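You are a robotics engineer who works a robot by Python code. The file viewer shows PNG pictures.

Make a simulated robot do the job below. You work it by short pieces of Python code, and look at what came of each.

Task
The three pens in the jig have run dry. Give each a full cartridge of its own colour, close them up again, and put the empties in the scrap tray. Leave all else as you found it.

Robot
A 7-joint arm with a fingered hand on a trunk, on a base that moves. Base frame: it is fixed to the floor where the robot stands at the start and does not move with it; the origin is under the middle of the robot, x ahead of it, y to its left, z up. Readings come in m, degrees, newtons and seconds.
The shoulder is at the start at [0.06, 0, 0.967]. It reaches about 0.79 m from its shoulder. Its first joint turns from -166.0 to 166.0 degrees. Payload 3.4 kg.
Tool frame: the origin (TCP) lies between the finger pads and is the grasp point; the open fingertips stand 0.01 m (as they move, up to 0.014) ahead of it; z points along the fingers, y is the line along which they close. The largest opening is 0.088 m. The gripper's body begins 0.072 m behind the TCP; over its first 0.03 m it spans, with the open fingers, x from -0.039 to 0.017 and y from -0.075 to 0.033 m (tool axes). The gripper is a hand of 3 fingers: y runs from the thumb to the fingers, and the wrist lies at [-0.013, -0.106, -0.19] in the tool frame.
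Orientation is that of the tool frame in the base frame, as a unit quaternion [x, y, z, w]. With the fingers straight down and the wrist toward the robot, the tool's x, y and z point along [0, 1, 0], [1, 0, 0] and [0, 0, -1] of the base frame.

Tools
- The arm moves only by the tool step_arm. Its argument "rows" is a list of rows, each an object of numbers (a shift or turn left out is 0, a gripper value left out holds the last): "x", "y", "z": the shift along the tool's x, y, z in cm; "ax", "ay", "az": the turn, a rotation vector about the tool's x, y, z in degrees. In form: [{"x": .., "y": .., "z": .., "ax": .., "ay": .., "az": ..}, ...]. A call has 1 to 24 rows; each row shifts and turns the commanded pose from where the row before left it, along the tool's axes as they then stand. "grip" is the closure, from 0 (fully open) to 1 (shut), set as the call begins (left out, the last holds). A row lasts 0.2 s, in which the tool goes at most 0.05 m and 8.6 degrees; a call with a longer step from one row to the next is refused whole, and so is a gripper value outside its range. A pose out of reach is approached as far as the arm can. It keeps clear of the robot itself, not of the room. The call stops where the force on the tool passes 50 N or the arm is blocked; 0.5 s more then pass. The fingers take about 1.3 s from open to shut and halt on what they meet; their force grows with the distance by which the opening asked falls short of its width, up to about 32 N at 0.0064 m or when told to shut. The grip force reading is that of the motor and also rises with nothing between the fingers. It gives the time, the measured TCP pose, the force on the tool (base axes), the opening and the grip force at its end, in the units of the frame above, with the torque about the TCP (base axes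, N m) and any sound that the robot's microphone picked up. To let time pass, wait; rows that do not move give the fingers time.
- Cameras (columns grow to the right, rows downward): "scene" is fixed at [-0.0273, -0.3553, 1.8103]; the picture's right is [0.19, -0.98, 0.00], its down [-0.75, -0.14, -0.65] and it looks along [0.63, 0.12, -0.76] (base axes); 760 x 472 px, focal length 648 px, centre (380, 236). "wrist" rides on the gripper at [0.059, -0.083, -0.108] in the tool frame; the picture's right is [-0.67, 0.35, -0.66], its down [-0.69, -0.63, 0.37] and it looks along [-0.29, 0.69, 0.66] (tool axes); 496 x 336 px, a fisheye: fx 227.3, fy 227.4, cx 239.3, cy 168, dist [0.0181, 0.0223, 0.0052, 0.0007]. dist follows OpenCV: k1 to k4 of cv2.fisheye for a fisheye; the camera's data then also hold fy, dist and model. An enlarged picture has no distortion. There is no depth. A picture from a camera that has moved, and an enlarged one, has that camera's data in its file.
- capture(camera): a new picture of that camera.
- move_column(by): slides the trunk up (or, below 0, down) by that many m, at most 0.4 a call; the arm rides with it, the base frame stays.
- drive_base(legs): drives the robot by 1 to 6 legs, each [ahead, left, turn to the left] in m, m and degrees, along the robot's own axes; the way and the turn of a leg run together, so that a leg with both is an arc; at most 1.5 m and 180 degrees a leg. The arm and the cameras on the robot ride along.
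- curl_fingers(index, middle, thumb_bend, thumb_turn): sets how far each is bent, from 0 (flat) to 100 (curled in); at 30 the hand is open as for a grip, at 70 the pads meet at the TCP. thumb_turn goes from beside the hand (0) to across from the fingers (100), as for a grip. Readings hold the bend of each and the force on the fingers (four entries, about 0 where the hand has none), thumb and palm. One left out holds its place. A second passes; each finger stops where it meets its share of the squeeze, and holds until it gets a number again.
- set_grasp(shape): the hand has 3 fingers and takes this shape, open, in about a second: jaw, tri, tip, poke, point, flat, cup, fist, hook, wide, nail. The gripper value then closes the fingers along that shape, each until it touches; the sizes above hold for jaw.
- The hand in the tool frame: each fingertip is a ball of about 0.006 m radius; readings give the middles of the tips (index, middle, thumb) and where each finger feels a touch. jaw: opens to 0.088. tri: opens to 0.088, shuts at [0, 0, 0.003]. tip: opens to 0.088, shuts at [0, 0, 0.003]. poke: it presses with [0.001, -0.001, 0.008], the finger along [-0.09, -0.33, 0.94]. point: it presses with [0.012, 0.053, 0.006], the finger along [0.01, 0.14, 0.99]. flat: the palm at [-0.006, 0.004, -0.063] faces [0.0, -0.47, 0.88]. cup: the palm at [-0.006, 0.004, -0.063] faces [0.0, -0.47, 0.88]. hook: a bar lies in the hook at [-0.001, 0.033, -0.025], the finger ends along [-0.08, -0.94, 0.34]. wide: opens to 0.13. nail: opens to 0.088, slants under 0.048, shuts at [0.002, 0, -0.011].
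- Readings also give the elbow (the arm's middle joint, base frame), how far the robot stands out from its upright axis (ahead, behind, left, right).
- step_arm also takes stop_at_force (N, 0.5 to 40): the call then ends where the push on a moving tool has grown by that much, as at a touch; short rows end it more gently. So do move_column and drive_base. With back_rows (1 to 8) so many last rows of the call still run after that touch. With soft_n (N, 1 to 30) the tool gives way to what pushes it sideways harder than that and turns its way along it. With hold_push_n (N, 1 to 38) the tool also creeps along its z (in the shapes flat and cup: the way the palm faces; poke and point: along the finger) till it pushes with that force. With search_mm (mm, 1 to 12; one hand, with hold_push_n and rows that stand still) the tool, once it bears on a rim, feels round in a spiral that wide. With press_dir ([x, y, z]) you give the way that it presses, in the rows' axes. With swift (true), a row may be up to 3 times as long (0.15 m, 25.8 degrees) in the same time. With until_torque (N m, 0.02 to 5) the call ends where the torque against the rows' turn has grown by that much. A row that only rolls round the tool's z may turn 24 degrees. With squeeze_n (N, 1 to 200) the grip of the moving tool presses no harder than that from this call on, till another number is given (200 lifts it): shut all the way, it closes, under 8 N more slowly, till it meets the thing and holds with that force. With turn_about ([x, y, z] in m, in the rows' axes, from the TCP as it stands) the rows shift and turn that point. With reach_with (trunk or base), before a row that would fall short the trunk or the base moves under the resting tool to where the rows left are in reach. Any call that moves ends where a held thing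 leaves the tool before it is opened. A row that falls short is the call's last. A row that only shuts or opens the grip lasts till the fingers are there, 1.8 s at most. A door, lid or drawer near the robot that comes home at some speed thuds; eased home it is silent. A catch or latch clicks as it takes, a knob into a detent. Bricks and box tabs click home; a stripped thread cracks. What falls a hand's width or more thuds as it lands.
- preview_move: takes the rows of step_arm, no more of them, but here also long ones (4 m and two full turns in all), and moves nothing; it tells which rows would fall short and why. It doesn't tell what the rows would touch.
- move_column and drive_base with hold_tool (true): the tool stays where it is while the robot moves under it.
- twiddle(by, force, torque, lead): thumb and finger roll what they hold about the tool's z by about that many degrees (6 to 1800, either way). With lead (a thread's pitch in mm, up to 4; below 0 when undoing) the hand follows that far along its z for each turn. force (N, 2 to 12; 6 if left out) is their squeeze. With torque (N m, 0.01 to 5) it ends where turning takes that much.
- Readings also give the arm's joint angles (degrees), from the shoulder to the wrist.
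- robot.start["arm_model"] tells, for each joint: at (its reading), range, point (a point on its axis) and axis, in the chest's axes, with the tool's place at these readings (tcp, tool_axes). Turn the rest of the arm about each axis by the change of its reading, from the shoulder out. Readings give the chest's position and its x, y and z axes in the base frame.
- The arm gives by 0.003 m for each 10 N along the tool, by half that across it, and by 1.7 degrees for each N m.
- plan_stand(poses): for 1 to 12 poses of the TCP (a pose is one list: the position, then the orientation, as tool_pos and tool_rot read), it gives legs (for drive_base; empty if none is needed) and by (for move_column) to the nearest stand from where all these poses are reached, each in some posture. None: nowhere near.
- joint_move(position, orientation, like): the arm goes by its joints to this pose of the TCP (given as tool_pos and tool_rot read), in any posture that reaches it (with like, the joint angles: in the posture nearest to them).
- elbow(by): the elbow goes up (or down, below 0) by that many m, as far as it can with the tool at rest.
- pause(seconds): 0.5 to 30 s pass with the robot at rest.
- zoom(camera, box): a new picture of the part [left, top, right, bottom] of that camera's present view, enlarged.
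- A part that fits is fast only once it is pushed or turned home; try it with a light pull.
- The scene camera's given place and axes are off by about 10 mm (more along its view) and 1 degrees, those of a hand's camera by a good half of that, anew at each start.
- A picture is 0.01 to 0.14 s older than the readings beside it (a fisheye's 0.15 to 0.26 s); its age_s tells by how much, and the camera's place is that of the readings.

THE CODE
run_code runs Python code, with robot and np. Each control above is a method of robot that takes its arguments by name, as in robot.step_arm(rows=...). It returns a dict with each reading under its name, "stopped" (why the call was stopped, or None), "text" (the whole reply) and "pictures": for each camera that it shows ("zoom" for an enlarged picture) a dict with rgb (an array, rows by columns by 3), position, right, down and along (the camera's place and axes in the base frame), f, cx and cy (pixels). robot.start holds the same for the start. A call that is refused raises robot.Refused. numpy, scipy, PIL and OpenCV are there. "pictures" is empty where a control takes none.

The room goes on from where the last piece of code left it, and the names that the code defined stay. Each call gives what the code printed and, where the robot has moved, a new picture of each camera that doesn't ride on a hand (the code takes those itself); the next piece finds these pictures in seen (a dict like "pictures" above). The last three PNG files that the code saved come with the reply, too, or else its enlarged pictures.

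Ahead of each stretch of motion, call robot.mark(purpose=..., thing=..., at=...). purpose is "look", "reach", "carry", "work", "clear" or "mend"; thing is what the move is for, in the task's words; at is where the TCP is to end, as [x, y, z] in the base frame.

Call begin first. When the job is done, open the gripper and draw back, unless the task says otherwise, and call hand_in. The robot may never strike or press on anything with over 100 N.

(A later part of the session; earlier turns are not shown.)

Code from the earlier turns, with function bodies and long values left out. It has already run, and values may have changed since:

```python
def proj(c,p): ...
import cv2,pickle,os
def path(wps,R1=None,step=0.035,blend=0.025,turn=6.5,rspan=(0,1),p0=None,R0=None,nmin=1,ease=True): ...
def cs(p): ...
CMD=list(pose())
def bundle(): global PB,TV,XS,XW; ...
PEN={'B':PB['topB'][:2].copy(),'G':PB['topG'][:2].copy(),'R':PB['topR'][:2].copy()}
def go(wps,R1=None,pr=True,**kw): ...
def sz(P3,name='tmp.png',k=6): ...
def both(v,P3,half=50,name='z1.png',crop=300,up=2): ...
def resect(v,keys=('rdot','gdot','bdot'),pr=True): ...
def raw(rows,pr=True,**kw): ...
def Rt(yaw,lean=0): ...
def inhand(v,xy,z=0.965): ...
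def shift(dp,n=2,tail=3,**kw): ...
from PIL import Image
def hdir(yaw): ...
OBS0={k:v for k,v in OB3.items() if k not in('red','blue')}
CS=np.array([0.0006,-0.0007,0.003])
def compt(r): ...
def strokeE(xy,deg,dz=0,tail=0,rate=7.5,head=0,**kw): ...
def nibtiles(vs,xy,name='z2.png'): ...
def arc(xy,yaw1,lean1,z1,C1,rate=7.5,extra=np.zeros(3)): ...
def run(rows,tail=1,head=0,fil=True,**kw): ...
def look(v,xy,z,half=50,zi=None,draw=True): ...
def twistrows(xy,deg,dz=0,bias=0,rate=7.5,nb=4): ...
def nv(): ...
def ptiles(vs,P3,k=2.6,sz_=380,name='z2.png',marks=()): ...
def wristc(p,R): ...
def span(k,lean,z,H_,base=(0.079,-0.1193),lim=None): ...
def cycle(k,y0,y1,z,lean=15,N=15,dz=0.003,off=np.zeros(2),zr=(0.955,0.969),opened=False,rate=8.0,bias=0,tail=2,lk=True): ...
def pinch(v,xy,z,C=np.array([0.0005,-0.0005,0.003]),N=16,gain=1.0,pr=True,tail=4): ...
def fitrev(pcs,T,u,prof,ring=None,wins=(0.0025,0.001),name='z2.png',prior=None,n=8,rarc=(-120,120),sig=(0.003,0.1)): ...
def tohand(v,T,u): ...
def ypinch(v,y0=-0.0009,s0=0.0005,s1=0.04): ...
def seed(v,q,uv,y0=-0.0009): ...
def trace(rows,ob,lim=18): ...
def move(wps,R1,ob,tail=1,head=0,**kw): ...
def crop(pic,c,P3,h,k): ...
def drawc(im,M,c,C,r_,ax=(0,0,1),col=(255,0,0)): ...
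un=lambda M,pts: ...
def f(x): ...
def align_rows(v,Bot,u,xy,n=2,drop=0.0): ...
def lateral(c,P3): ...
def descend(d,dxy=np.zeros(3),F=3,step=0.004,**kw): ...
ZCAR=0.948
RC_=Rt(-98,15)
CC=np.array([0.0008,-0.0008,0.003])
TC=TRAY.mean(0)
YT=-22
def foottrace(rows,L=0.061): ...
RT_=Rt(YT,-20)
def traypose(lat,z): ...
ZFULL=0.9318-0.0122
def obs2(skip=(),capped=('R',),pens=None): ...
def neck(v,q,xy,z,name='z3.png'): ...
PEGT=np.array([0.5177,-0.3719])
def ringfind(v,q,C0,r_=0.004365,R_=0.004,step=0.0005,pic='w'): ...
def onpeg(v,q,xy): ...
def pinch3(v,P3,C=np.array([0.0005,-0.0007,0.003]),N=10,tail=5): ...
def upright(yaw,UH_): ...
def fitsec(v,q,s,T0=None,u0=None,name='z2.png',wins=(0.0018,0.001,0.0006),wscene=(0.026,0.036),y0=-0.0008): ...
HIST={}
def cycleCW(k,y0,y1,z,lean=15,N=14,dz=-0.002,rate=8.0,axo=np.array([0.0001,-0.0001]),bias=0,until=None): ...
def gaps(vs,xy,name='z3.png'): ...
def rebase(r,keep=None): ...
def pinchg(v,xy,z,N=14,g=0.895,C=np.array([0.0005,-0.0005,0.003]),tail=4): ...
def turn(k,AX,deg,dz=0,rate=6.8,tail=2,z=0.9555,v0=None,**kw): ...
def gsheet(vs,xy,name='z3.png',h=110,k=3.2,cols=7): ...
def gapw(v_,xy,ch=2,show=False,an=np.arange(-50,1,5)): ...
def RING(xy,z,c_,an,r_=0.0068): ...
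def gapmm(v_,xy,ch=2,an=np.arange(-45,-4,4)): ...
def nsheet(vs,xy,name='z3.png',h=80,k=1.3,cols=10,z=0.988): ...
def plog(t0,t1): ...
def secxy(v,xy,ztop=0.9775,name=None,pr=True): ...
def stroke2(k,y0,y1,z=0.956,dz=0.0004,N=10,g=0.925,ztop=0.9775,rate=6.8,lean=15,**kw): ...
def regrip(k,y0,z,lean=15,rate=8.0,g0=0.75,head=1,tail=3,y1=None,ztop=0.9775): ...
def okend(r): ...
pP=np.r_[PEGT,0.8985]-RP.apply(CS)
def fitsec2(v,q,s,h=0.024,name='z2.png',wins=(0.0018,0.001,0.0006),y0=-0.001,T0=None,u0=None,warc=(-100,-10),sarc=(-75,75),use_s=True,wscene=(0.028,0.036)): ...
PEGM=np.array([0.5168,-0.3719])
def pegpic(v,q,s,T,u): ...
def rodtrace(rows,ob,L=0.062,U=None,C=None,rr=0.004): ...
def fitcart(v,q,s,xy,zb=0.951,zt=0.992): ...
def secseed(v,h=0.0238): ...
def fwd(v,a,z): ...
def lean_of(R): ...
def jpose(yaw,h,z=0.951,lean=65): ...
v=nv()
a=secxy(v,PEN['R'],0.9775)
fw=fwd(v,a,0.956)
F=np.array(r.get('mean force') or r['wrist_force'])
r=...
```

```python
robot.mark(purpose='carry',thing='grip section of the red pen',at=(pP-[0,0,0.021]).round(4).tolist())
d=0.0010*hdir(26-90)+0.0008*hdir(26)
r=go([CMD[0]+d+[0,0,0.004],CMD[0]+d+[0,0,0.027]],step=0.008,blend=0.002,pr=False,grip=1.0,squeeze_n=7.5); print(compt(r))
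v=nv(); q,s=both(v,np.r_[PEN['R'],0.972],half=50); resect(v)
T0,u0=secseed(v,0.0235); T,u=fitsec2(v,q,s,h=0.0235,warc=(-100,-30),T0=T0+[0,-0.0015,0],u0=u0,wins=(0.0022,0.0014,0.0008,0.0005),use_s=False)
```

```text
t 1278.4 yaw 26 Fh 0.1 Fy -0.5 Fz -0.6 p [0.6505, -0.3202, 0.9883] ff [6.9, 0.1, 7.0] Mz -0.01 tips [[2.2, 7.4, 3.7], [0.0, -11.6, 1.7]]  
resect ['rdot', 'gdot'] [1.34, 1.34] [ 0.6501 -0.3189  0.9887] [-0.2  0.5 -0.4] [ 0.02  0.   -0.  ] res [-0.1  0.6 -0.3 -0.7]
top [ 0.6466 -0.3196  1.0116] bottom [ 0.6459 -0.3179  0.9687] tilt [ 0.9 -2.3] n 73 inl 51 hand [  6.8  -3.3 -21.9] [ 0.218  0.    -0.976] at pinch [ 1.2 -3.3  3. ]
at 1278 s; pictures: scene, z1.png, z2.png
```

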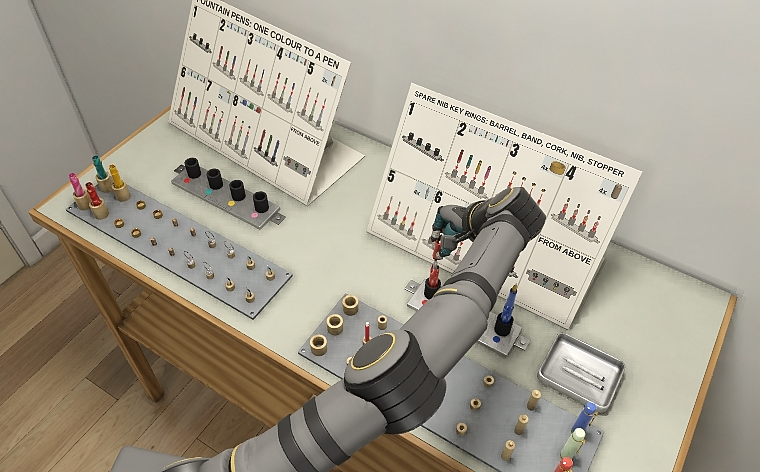

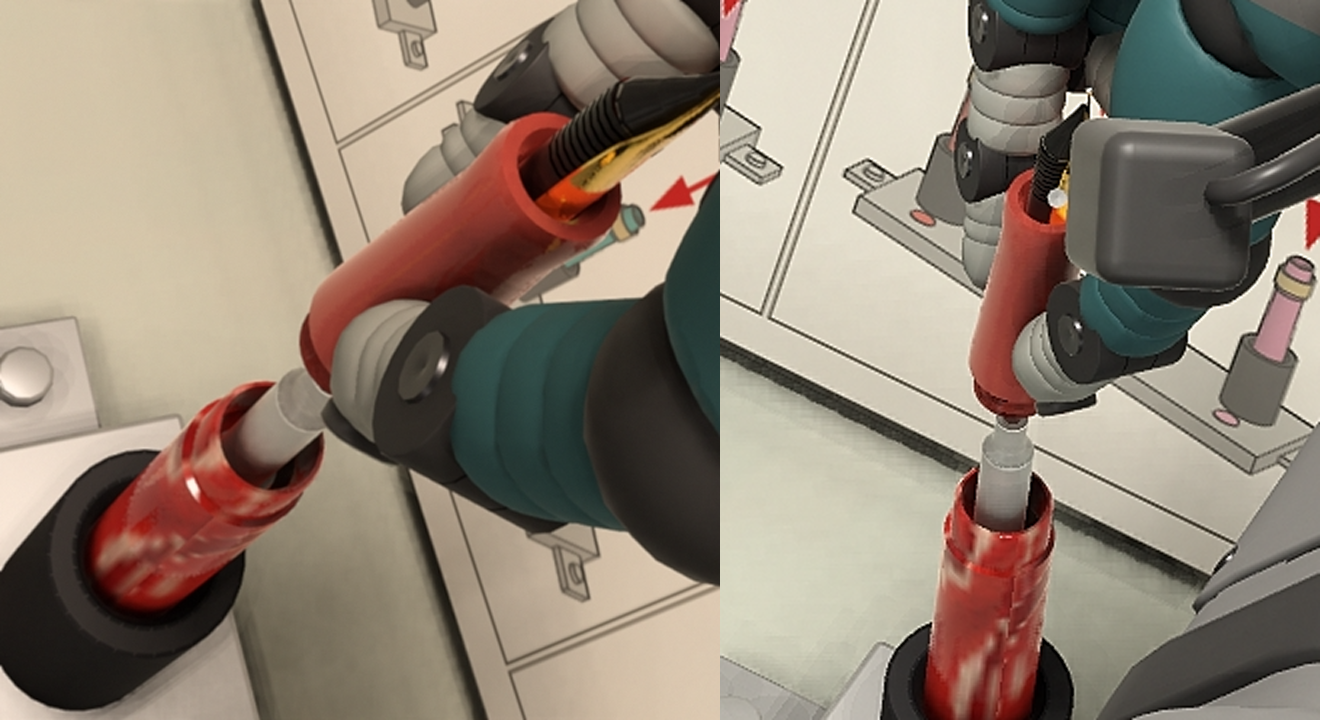

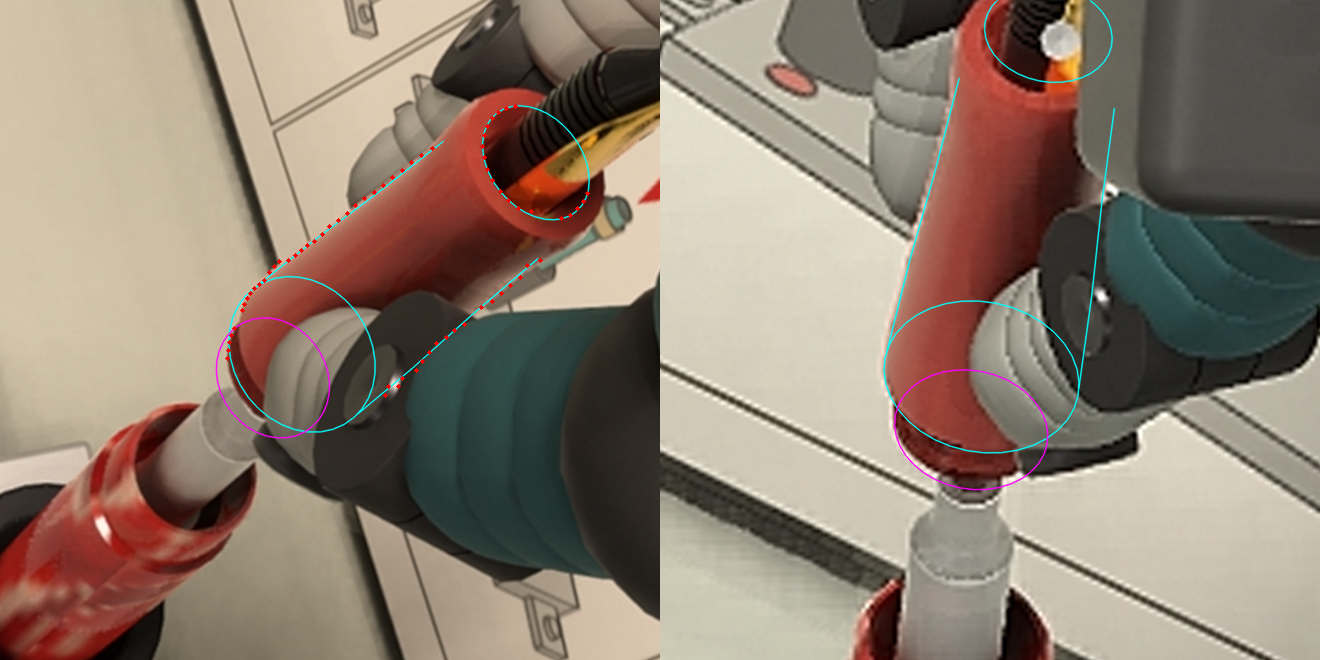

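```python
RP=Rt(-100,12.8); pP=np.r_[PEGM,0.8975]-RP.apply([0.0010,-0.0014,0.003]); ob=obs2(skip=('sec','R','cartG'),capped=())
wps=[CMD[0]+[-0.004,0.001,0.018],np.r_[0.57,-0.325,1.0],np.r_[pP[:2],0.96],pP]
r=move(wps,RP,ob,tail=3,rspan=(0.0,0.86),blend=[0.012,0.04,0.025],step=0.02,turn=7.6)
v=nv(); q,s=both(v,np.r_[PEGT,0.895],half=45); resect(v); print(np.round((TV[v][0]-CMD[0])*1000,1))
T0,u0=secseed(v,0.0242); T,u=fitsec2(v,q,s,h=0.0242,warc=(-100,-30),T0=T0,u0=np.array([0,0,1.]),wins=(0.0025,0.0016,0.001,0.0006),y0=-0.0016); pegpic(v,q,s,T,u)
```

```text
rows 21 {'G': 29} every row is in reach
t 1283.4 yaw -100 Fh 0.0 Fy -0.0 Fz 0.1 p [0.5152, -0.3747, 0.9015] ff [6.4, 0.0, 6.4] Mz -0.03 tips [[1.1, 7.8, 2.8], [1.1, -12.1, 2.0]]  
   reading-cmd [ 0.3 -1.7  1.3] [-0.03  0.12  0.06]
resect ['rdot', 'gdot', 'bdot'] [1.36, 1.36, 1.34] [ 0.5152 -0.3738  0.9003] [ 0.2  0.3 -0.7] [-0.    0.01  0.01] res [ 0.4 -0.2 -0.6  0.3  0.  -0. ]
[ 0.2 -0.5 -0.2]
top [ 0.5177 -0.373   0.9226] bottom [ 0.5177 -0.3719  0.8796] tilt [ 0.1 -1.4] n 112 inl 95 hand [  7.1  -1.3 -21.2] [ 0.224  0.024 -0.974] at pinch [ 1.6 -1.9  3. ]
at 1283 s; pictures: scene, z1.png, z2.png, z3.png
```

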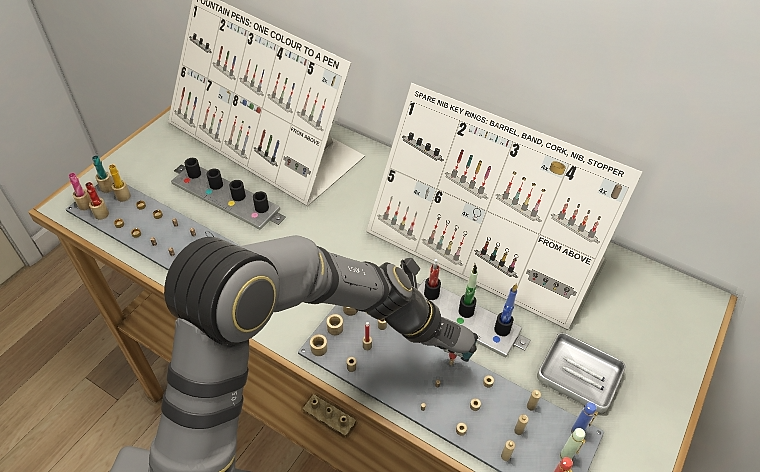

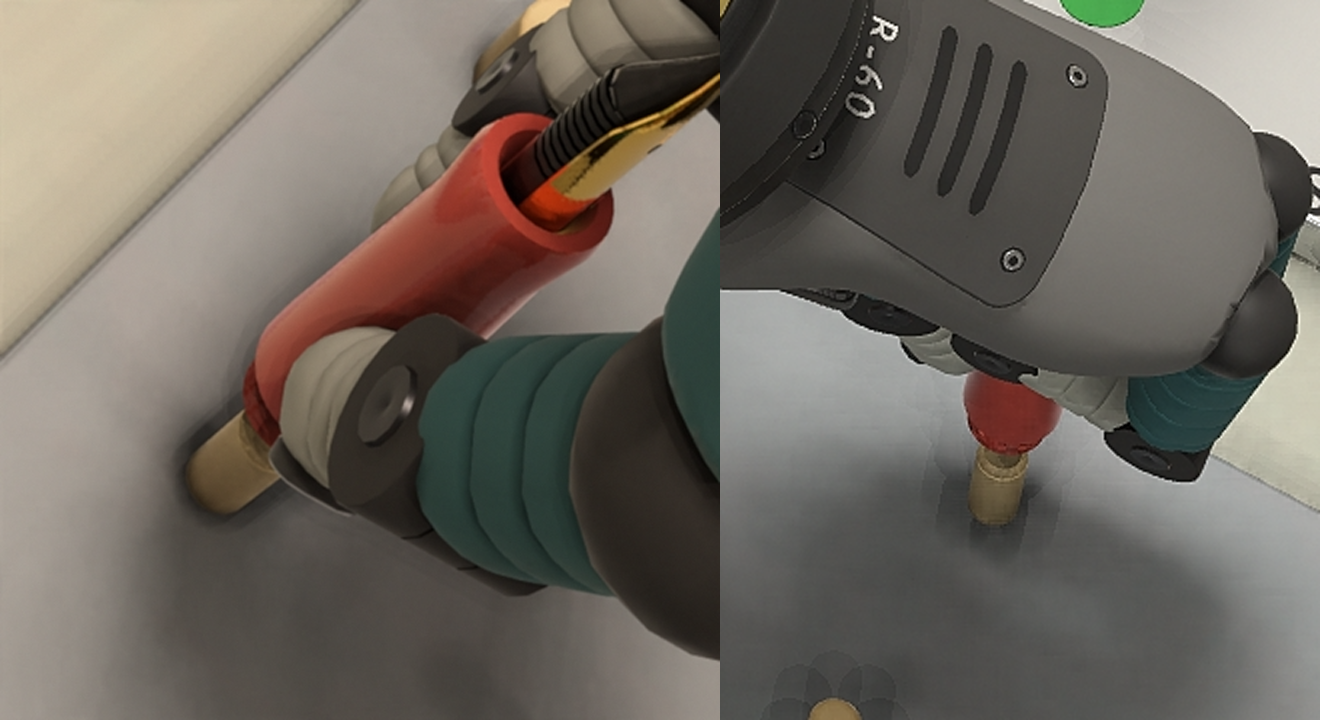

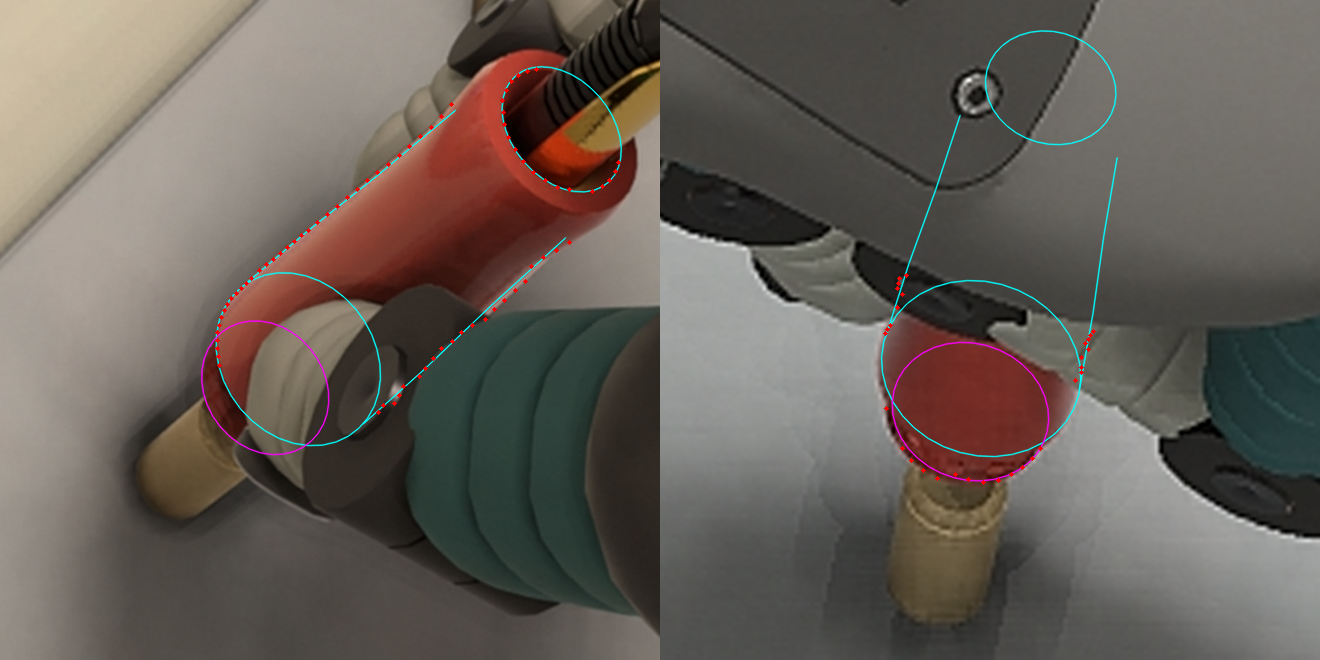

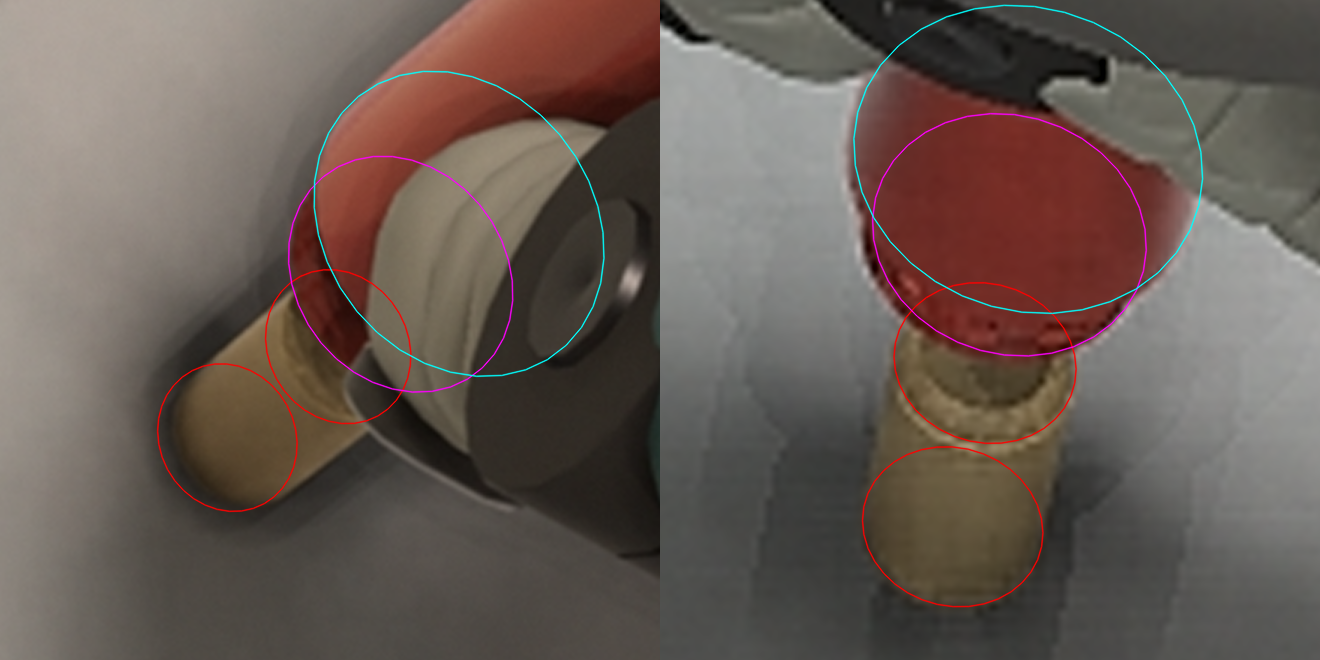

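```python
r=descend(0.0255,dxy=np.array([-0.0007,-0.0001,0]),F=2.2,step=0.003)
v=nv(); q,s=both(v,np.r_[PEGT,0.88],half=45); resect(v)
```

```text
t 1285.8 yaw -100 Fh 0.2 Fy -0.6 Fz 1.4 p [0.5143, -0.3743, 0.8801] ff [6.7, 0.1, 7.0] Mz -0.01 tips [[1.1, 7.8, 2.8], [1.1, -12.1, 2.0]]  stopped in row 9: the force on the tool changed by as much as was asked; the commanded pose now lies on the row's line, as far along as the tool got
resect ['rdot', 'gdot', 'bdot'] [1.38, 1.37, 1.36] [ 0.5137 -0.3739  0.8792] [-0.3  0.1 -1.2] [-0.02  0.03  0.03] res [ 0.7  0.1 -0.6  0.4 -0.1 -0.2]
at 1286 s; pictures: scene, z1.png
```

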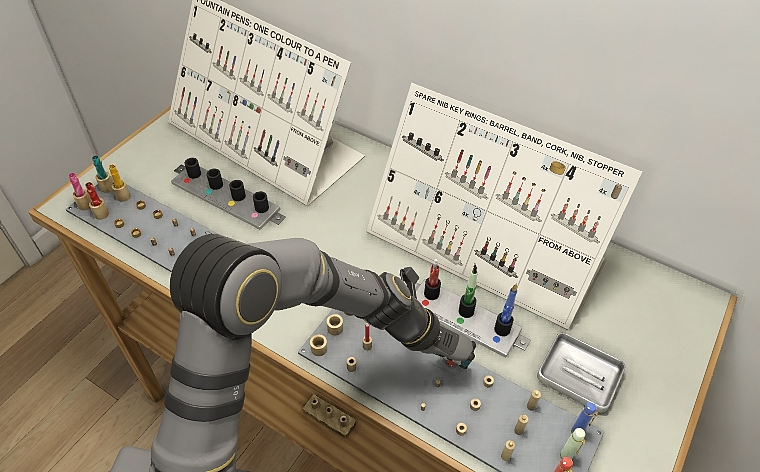

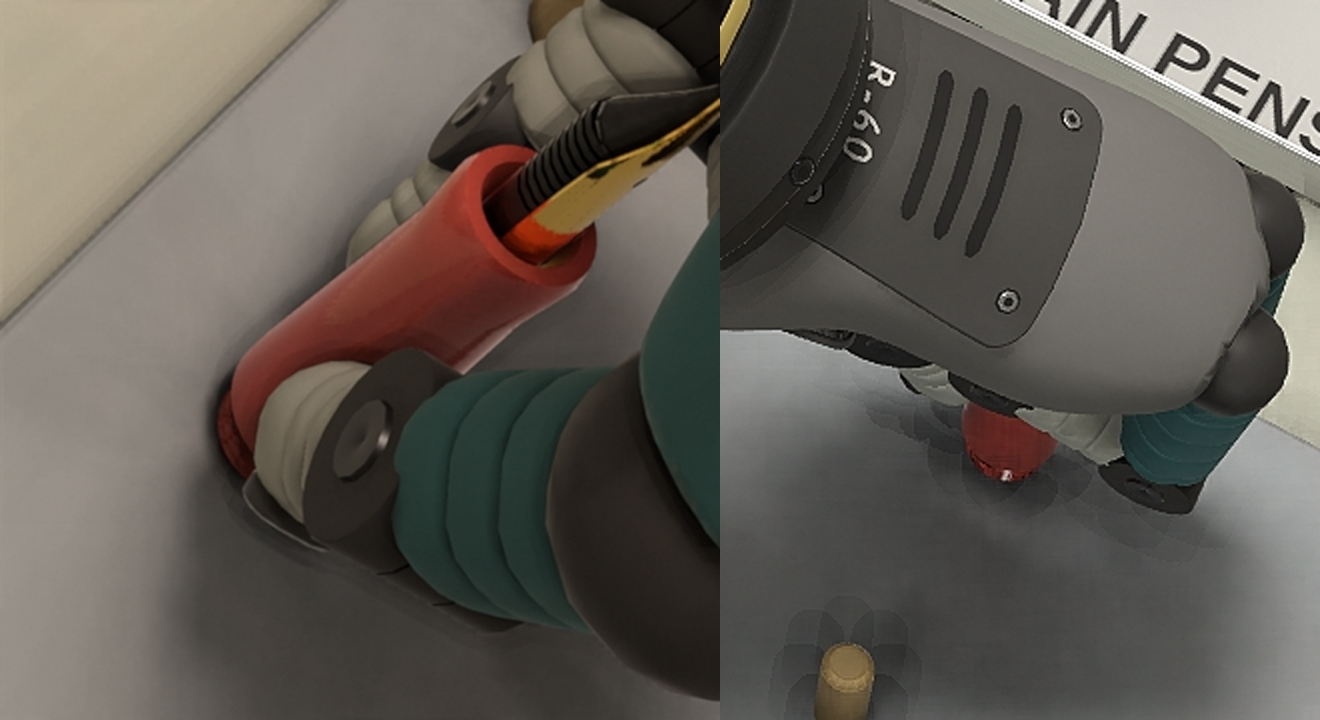

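```python
CMD[0]=np.array([0.5140,-0.3738,0.8794])
pC=np.r_[PEN['R'],ZCAR]-RC_.apply(CC); ob=obs2(skip=('R','sec','cartG'),capped=())
robot.mark(purpose='reach',thing='empty cartridge of the red pen',at=pC.round(4).tolist())
r=move([CMD[0]+[0,0,0.075],pC+[-0.045,0.004,0.03],pC],RC_,ob,head=2,tail=5,grip=0.75,blend=[0.02,0.03],step=0.025)
v=nv(); q,s=look(v,PEN['R'],0.948,zi=ZCAR,draw=False,half=45)
Cn=neck(v,q,PEN['R'],0.9595); print(np.round((Cn[:2]-PEN['R'])*1000,1),fwd(v,(Cn[:2]+PEN['R'])/2,ZCAR))
```

```text
rows 11 {'G': 16} every row is in reach
t 1290.3 yaw -98 Fh 0.5 Fy -0.1 Fz 0.2 p [0.6468, -0.3202, 0.9516] ff [0.1, 0.0, 0.0] Mz 0.02 tips [[0.6, 17.5, 3.6], [0.2, -17.7, 1.9]]  
   reading-cmd [-0.5 -1.   0.9] [ 0.16  0.13 -0.19]
resect ['rdot', 'gdot'] [1.29, 1.32] [ 0.6471 -0.3188  0.9513] [ 0.2  0.8 -0.1] [ 0.01 -0.   -0.01] res [-0.7  0.4  0.6 -0.2]
v276 TV-CMD [-0.1  0.6  0.4] inhand [ 0.89 -0.45  3.64]
mouth [ 0.6494 -0.3178  0.9595] 0.66
[0.5 0.8] (np.float64(0.73), np.float64(-0.17))
at 1290 s; pictures: scene, z1.png, z3.png
```

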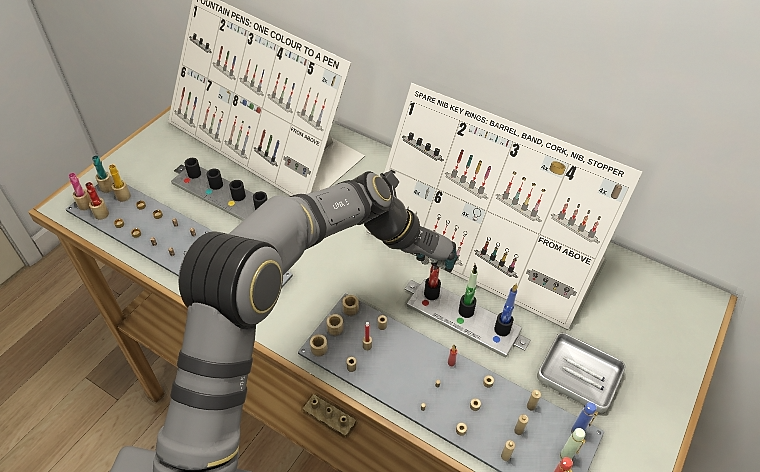

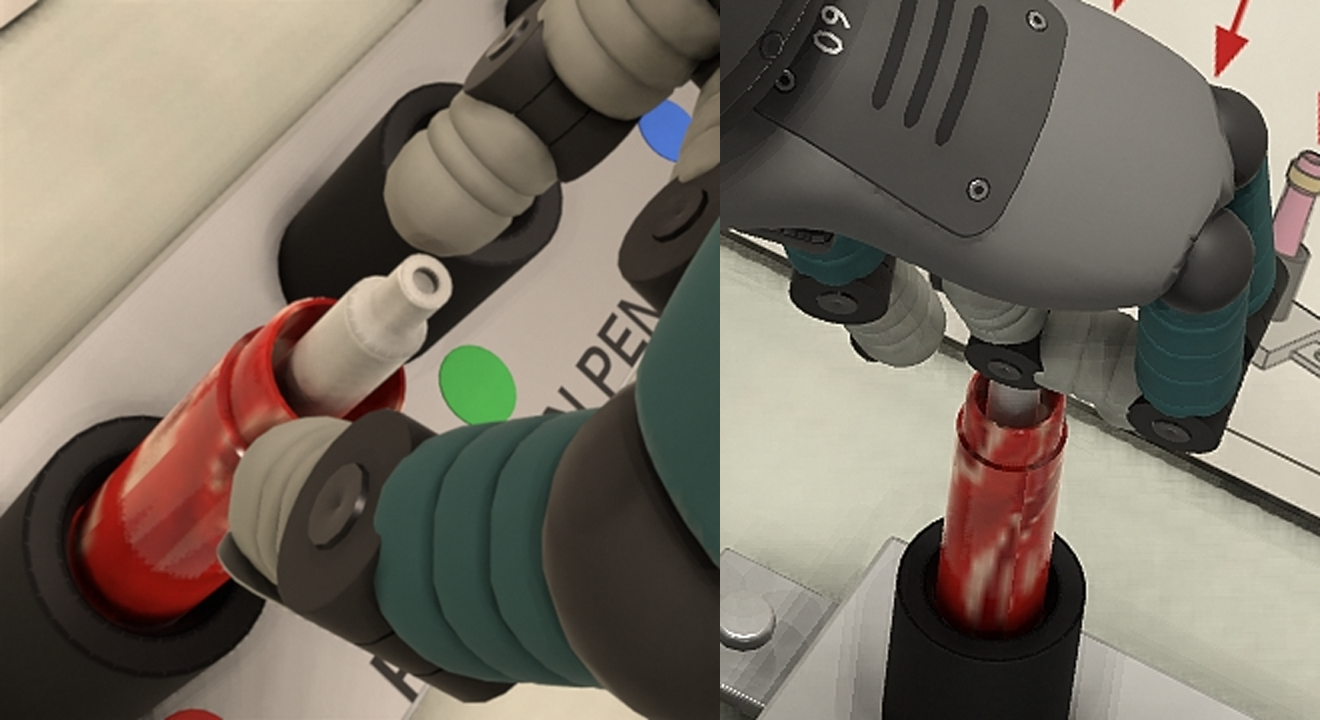

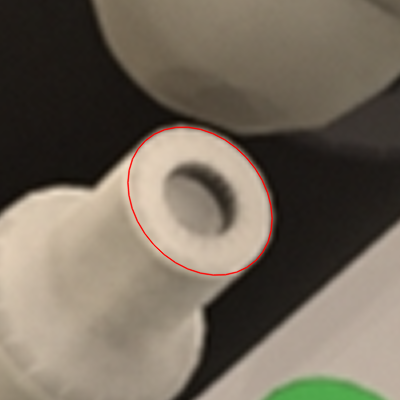

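```python
r=shift([0.0004,0,-0.0003],n=1,tail=6,pr=False,grip=1.0,squeeze_n=6); print(compt(r),r['finger_gap'])
assert r['finger forces'][0]>2 and r['finger forces'][4]>2
robot.mark(purpose='carry',thing='empty cartridge of the red pen',at=(traypose(-0.016,0.910)-[0,0,0.034]).round(4).tolist())
r=go([CMD[0]+[0,0,0.068]],step=0.012,tail=1,pr=False); print(compt(r))
v=nv(); q,s=both(v,np.r_[PEN['R'],0.985],half=60)
st=sz(np.r_[TC[:2],0.855],'z2.png'); c_=cs(st); im=st['rgb'].copy()
for lat,z in ((-0.016,0.853),(0.024,0.853),(-0.035,0.868),(0.035,0.868)):
    a_=np.r_[(TC+0.022*hdir(YT)+lat*hdir(YT-90))[:2],z]; b_=a_-0.06*hdir(YT)
    cv2.line(im,tuple(np.round(proj(c_,a_)).astype(int).tolist()),tuple(np.round(proj(c_,b_)).astype(int).tolist()),(255,0,0),1)
Image.fromarray(im).save('z2.png')
```

```text
t 1292.7 yaw -98 Fh 0.6 Fy 1.0 Fz 0.2 p [0.6484, -0.3202, 0.9516] ff [5.5, 0.0, 4.4] Mz 0.02 tips [[0.2, 5.0, 3.9], [0.1, -10.2, 1.5]]   0.0027
t 1294.5 yaw -98 Fh 0.7 Fy 0.4 Fz 0.6 p [0.6485, -0.3206, 1.0193] ff [4.8, 0.1, 4.7] Mz 0.01 tips [[0.2, 5.0, 3.9], [0.1, -10.2, 1.5]]
at 1295 s; pictures: scene, z1.png, z2.png
```

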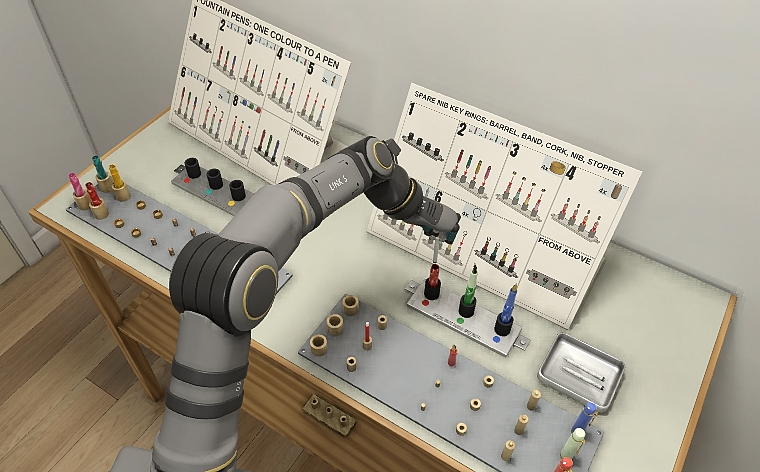

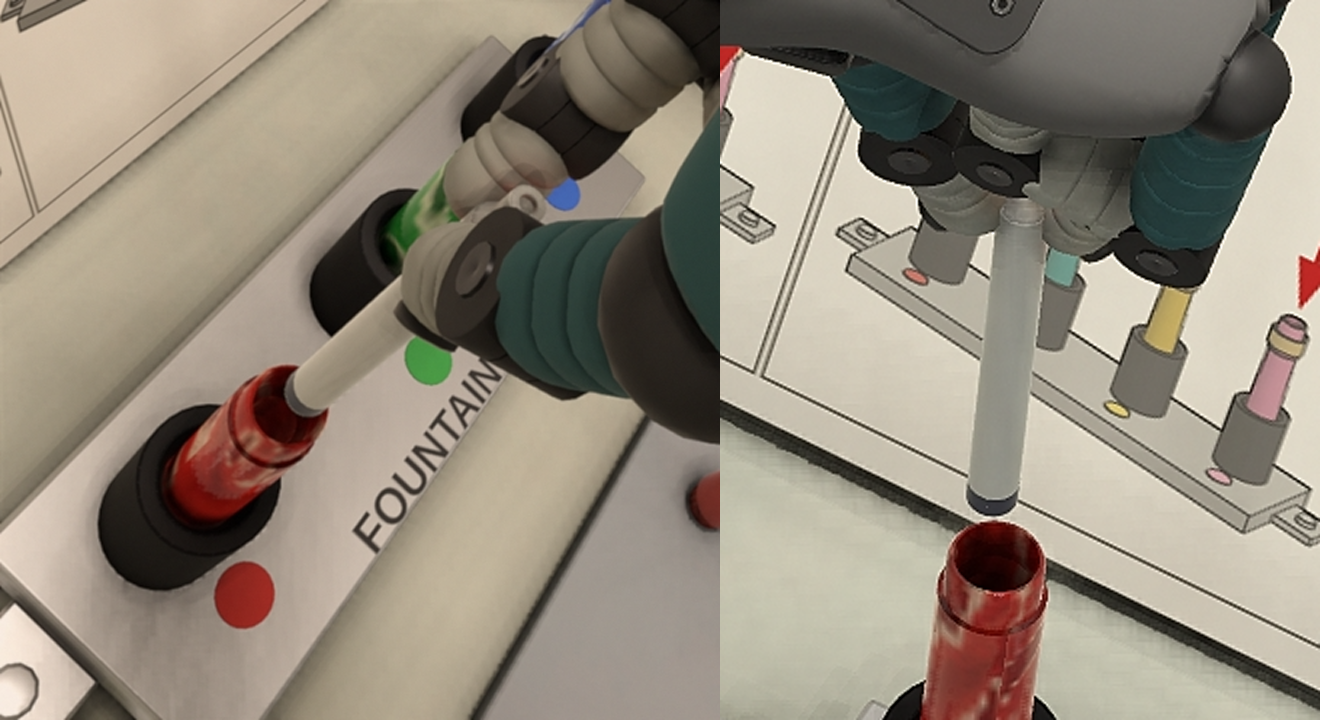

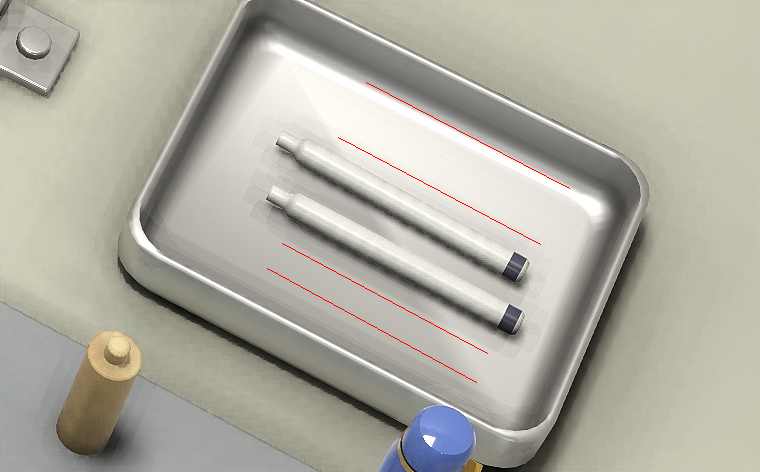

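```python
ob=obs2(skip=('cartG',),capped=(),pens={'R':0.9395}); pT=traypose(-0.016,0.910)
wps=[CMD[0]+[-0.065,-0.015,0.008],np.r_[0.55,-0.43,1.02],np.r_[pT[:2]+[0.003,0.035],1.0],pT]
rows=path(wps,RT_,p0=CMD[0],R0=CMD[1],rspan=(0.2,0.87),blend=[0.035,0.04,0.035],step=0.03)
w1,w2=trace(rows,ob),rodtrace(rows,ob); t=robot.preview_move(rows=rows)['text'].split('\n')[0]; print(len(rows),w1,w2,t); print(foottrace(rows)[-6:])
assert t.startswith('every') and min(list(w1.values())+[d for k,d in w2.items() if k!='R']+[99])>12
r=run(rows,tail=1)
v=nv(); q,s=both(v,np.r_[pT[:2],0.88],half=60)
```

```text
20 {} {'R': 12} every row is in reach
[(24.0, -29.0, 0.931), (12.0, -25.0, 0.917), (3.0, -21.0, 0.902), (-3.0, -19.0, 0.885), (-10.0, -17.0, 0.868), (-13.0, -16.0, 0.86)]
t 1299.3 yaw -22 Fh -0.0 Fy -0.1 Fz 0.3 p [0.5361, -0.5611, 0.9126] ff [5.2, 0.1, 4.9] Mz -0.01 tips [[0.2, 5.0, 3.9], [0.2, -8.2, 1.6]]  
   reading-cmd [-1.7 -1.4 -0.5] [-0.09 -0.07 -0.09]
at 1299 s; pictures: scene, z1.png
```

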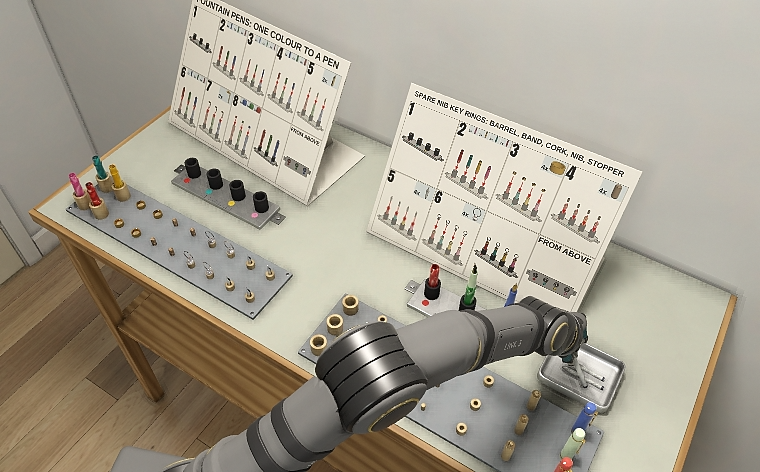

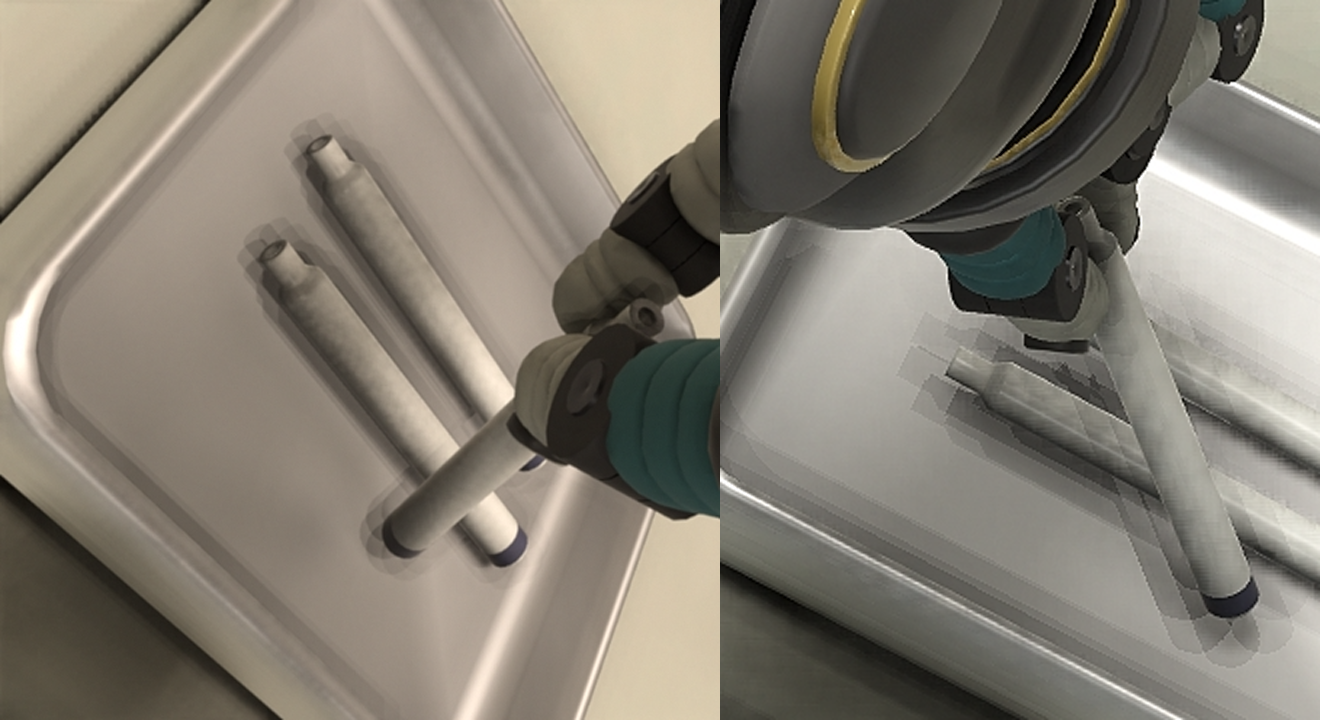

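```python
r=descend(0.035,F=3,step=0.006,squeeze_n=3.5)
r=raw([{}]*2,pr=False,grip=0.76); print(compt(r))
assert max(r['finger forces'])<1
pF=np.r_[PB['cartR'][:2],ZFULL]-RC_.apply(CC); OBS0.pop('cartG',None); ob=obs2(skip=('cartR',),capped=(),pens={'R':0.9395})
wps=[CMD[0]+[-0.003,0.005,0.085],[0.515,-0.44,1.0],np.r_[pF[:2]+[0,-0.035],0.985],pF+[0,0,0.03],pF]
robot.mark(purpose='reach',thing='full red cartridge',at=pF.round(4).tolist())
r=move(wps,RC_,ob,tail=3,grip=0.75,rspan=(0.1,0.75),blend=[0.03,0.04,0.03,0.015],step=0.035)
v=nv(); q,s=both(v,np.r_[PB['cartR'][:2],0.915],half=45); resect(v)
print(inhand(v,PB['cartR'][:2],ZFULL), np.round((TV[v][0]-CMD[0])*1000,1))
Cn=neck(v,q,PB['cartR'][:2],0.9318); print(np.round((Cn-PB['cartR'])*1000,1), inhand(v,Cn[:2],ZFULL),fwd(v,Cn[:2],ZFULL))
st=sz(np.r_[TC[:2],0.855],'z2.png')
```

```text
t 1301.2 yaw -22 Fh 0.0 Fy -0.8 Fz -0.2 p [0.5392, -0.5586, 0.8784] ff [2.5, 0.1, 2.6] Mz 0.0 tips [[2.4, 5.2, 3.8], [0.2, -8.2, 1.6]]  
t 1302.7 yaw -22 Fh -0.1 Fy 0.2 Fz -0.0 p [0.5391, -0.5587, 0.8782] ff [0.0, 0.1, 0.0] Mz -0.01 tips [[-0.3, 16.1, 3.6], [-0.5, -17.3, 3.4]]  
rows 21 {'tall3': 34} every row is in reach
t 1307.6 yaw -98 Fh 0.2 Fy 0.2 Fz -0.3 p [0.5185, -0.2281, 0.922] ff [0.1, 0.1, 0.1] Mz -0.03 tips [[-0.3, 16.1, 3.6], [-0.3, -18.1, 3.3]]  
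   reading-cmd [ 1.3 -0.1 -0.3] [-0.08  0.14 -0.11]
resect ['rdot', 'gdot', 'bdot'] [1.35, 1.38, 1.35] [ 0.5186 -0.2267  0.9216] [ 0.5  1.2 -0.8] [0.03 0.01 0.03] res [-0.9  0.5 -0.2  0.2  0.6 -0. ]
[-0.23  0.67  1.96] [ 1.2  1.3 -0.7]
mouth [ 0.5191 -0.2278  0.9318] 0.65
[ 0.3 -0.4  0. ] [0.09 1.02 2.04] (np.float64(-0.64), np.float64(1.72))
at 1308 s; pictures: scene, z1.png, z3.png, z2.png
```

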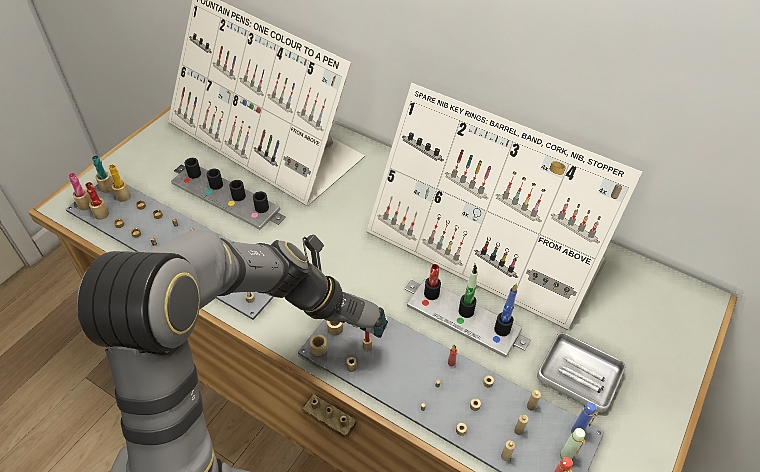

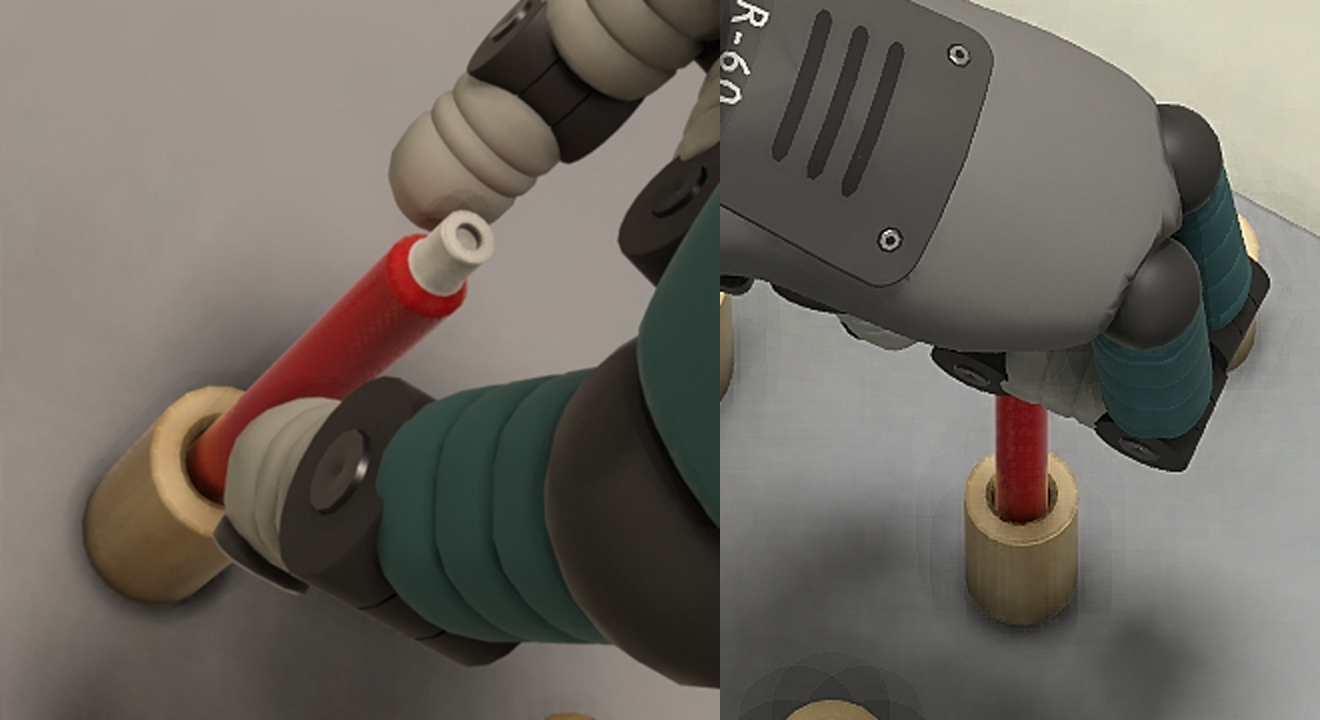

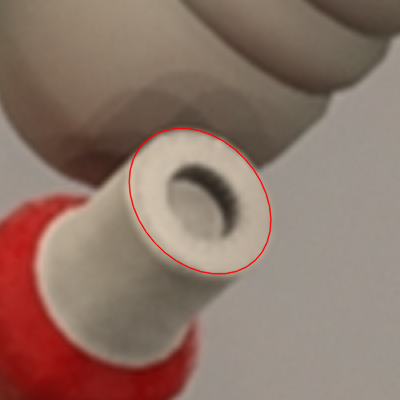

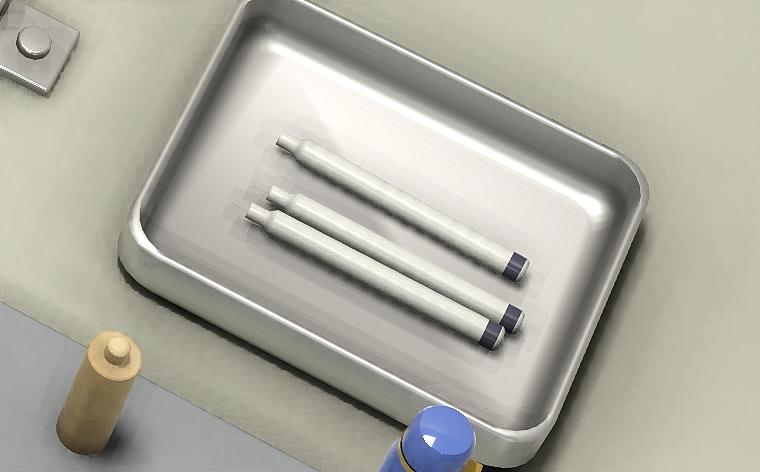

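```python
r=shift([-0.0004,-0.0007,0.0003],n=1,tail=6,pr=False,grip=1.0,squeeze_n=6); print(compt(r),r['finger_gap'])
assert r['finger forces'][0]>1.5 and r['finger forces'][4]>1.5
pH=np.r_[PEN['R'],1.009]-RC_.apply(CC); ob=obs2(skip=('cartR',),capped=(),pens={'R':0.9395})
wps=[CMD[0]+[0,0,0.065],np.r_[0.60,-0.285,1.02],pH+[-0.012,0.006,0.006],pH]
rows=path(wps,RC_,p0=CMD[0],R0=CMD[1],blend=[0.018,0.04,0.01],step=0.02)
w1,w2=trace(rows,ob),rodtrace(rows,ob); t=robot.preview_move(rows=rows)['text'].split('\n')[0]; print(len(rows),w1,w2,t)
assert t.startswith('every') and min(list(w1.values())+[d for k,d in w2.items() if k!='R']+[99])>10
robot.mark(purpose='carry',thing='full red cartridge',at=(pH-[0,0,0.061]).round(4).tolist())
r=run(rows,tail=6)
v=nv(); q,s=both(v,np.r_[PEN['R'],0.97],half=50); resect(v); print(np.round((TV[v][0]-CMD[0])*1000,1))
Bot,u=fitcart(v,q,s,PEN['R'])
```

```text
t 1310.9 yaw -98 Fh 0.1 Fy 0.0 Fz 0.5 p [0.5191, -0.2285, 0.9221] ff [3.3, 0.0, 3.0] Mz -0.03 tips [[0.9, 6.7, 4.3], [1.6, -8.2, 1.5]]   0.0032
13 {'G': 35} {'R': 3} every row is in reach
t 1314.8 yaw -98 Fh 0.2 Fy -0.2 Fz 0.0 p [0.6491, -0.3202, 1.0099] ff [3.0, 0.0, 3.1] Mz 0.0 tips [[1.4, 6.6, 3.6], [0.2, -9.5, 2.3]]  
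   reading-cmd [ 1.8 -1.  -1.8] [-0.08  0.14 -0.11]
resect ['rdot'] [1.31] [ 0.6487 -0.3184  1.0103] [ 0.4  1.4 -0.5] [ 0.05 -0.02 -0.01] res [-0.7  0.8]
[ 1.   1.  -1.1]
fit [ 0.6487 -0.3118  0.951 ] [ 0.6488 -0.3157  0.992 ] dia mm [7. 7.] n 94 inl 78 tilt [ 0.1798 -5.3606]
foot [ 0.6486 -0.3114  0.9463] off [-0.3  7.2]
at 1315 s; pictures: scene, z1.png, z2.png
```

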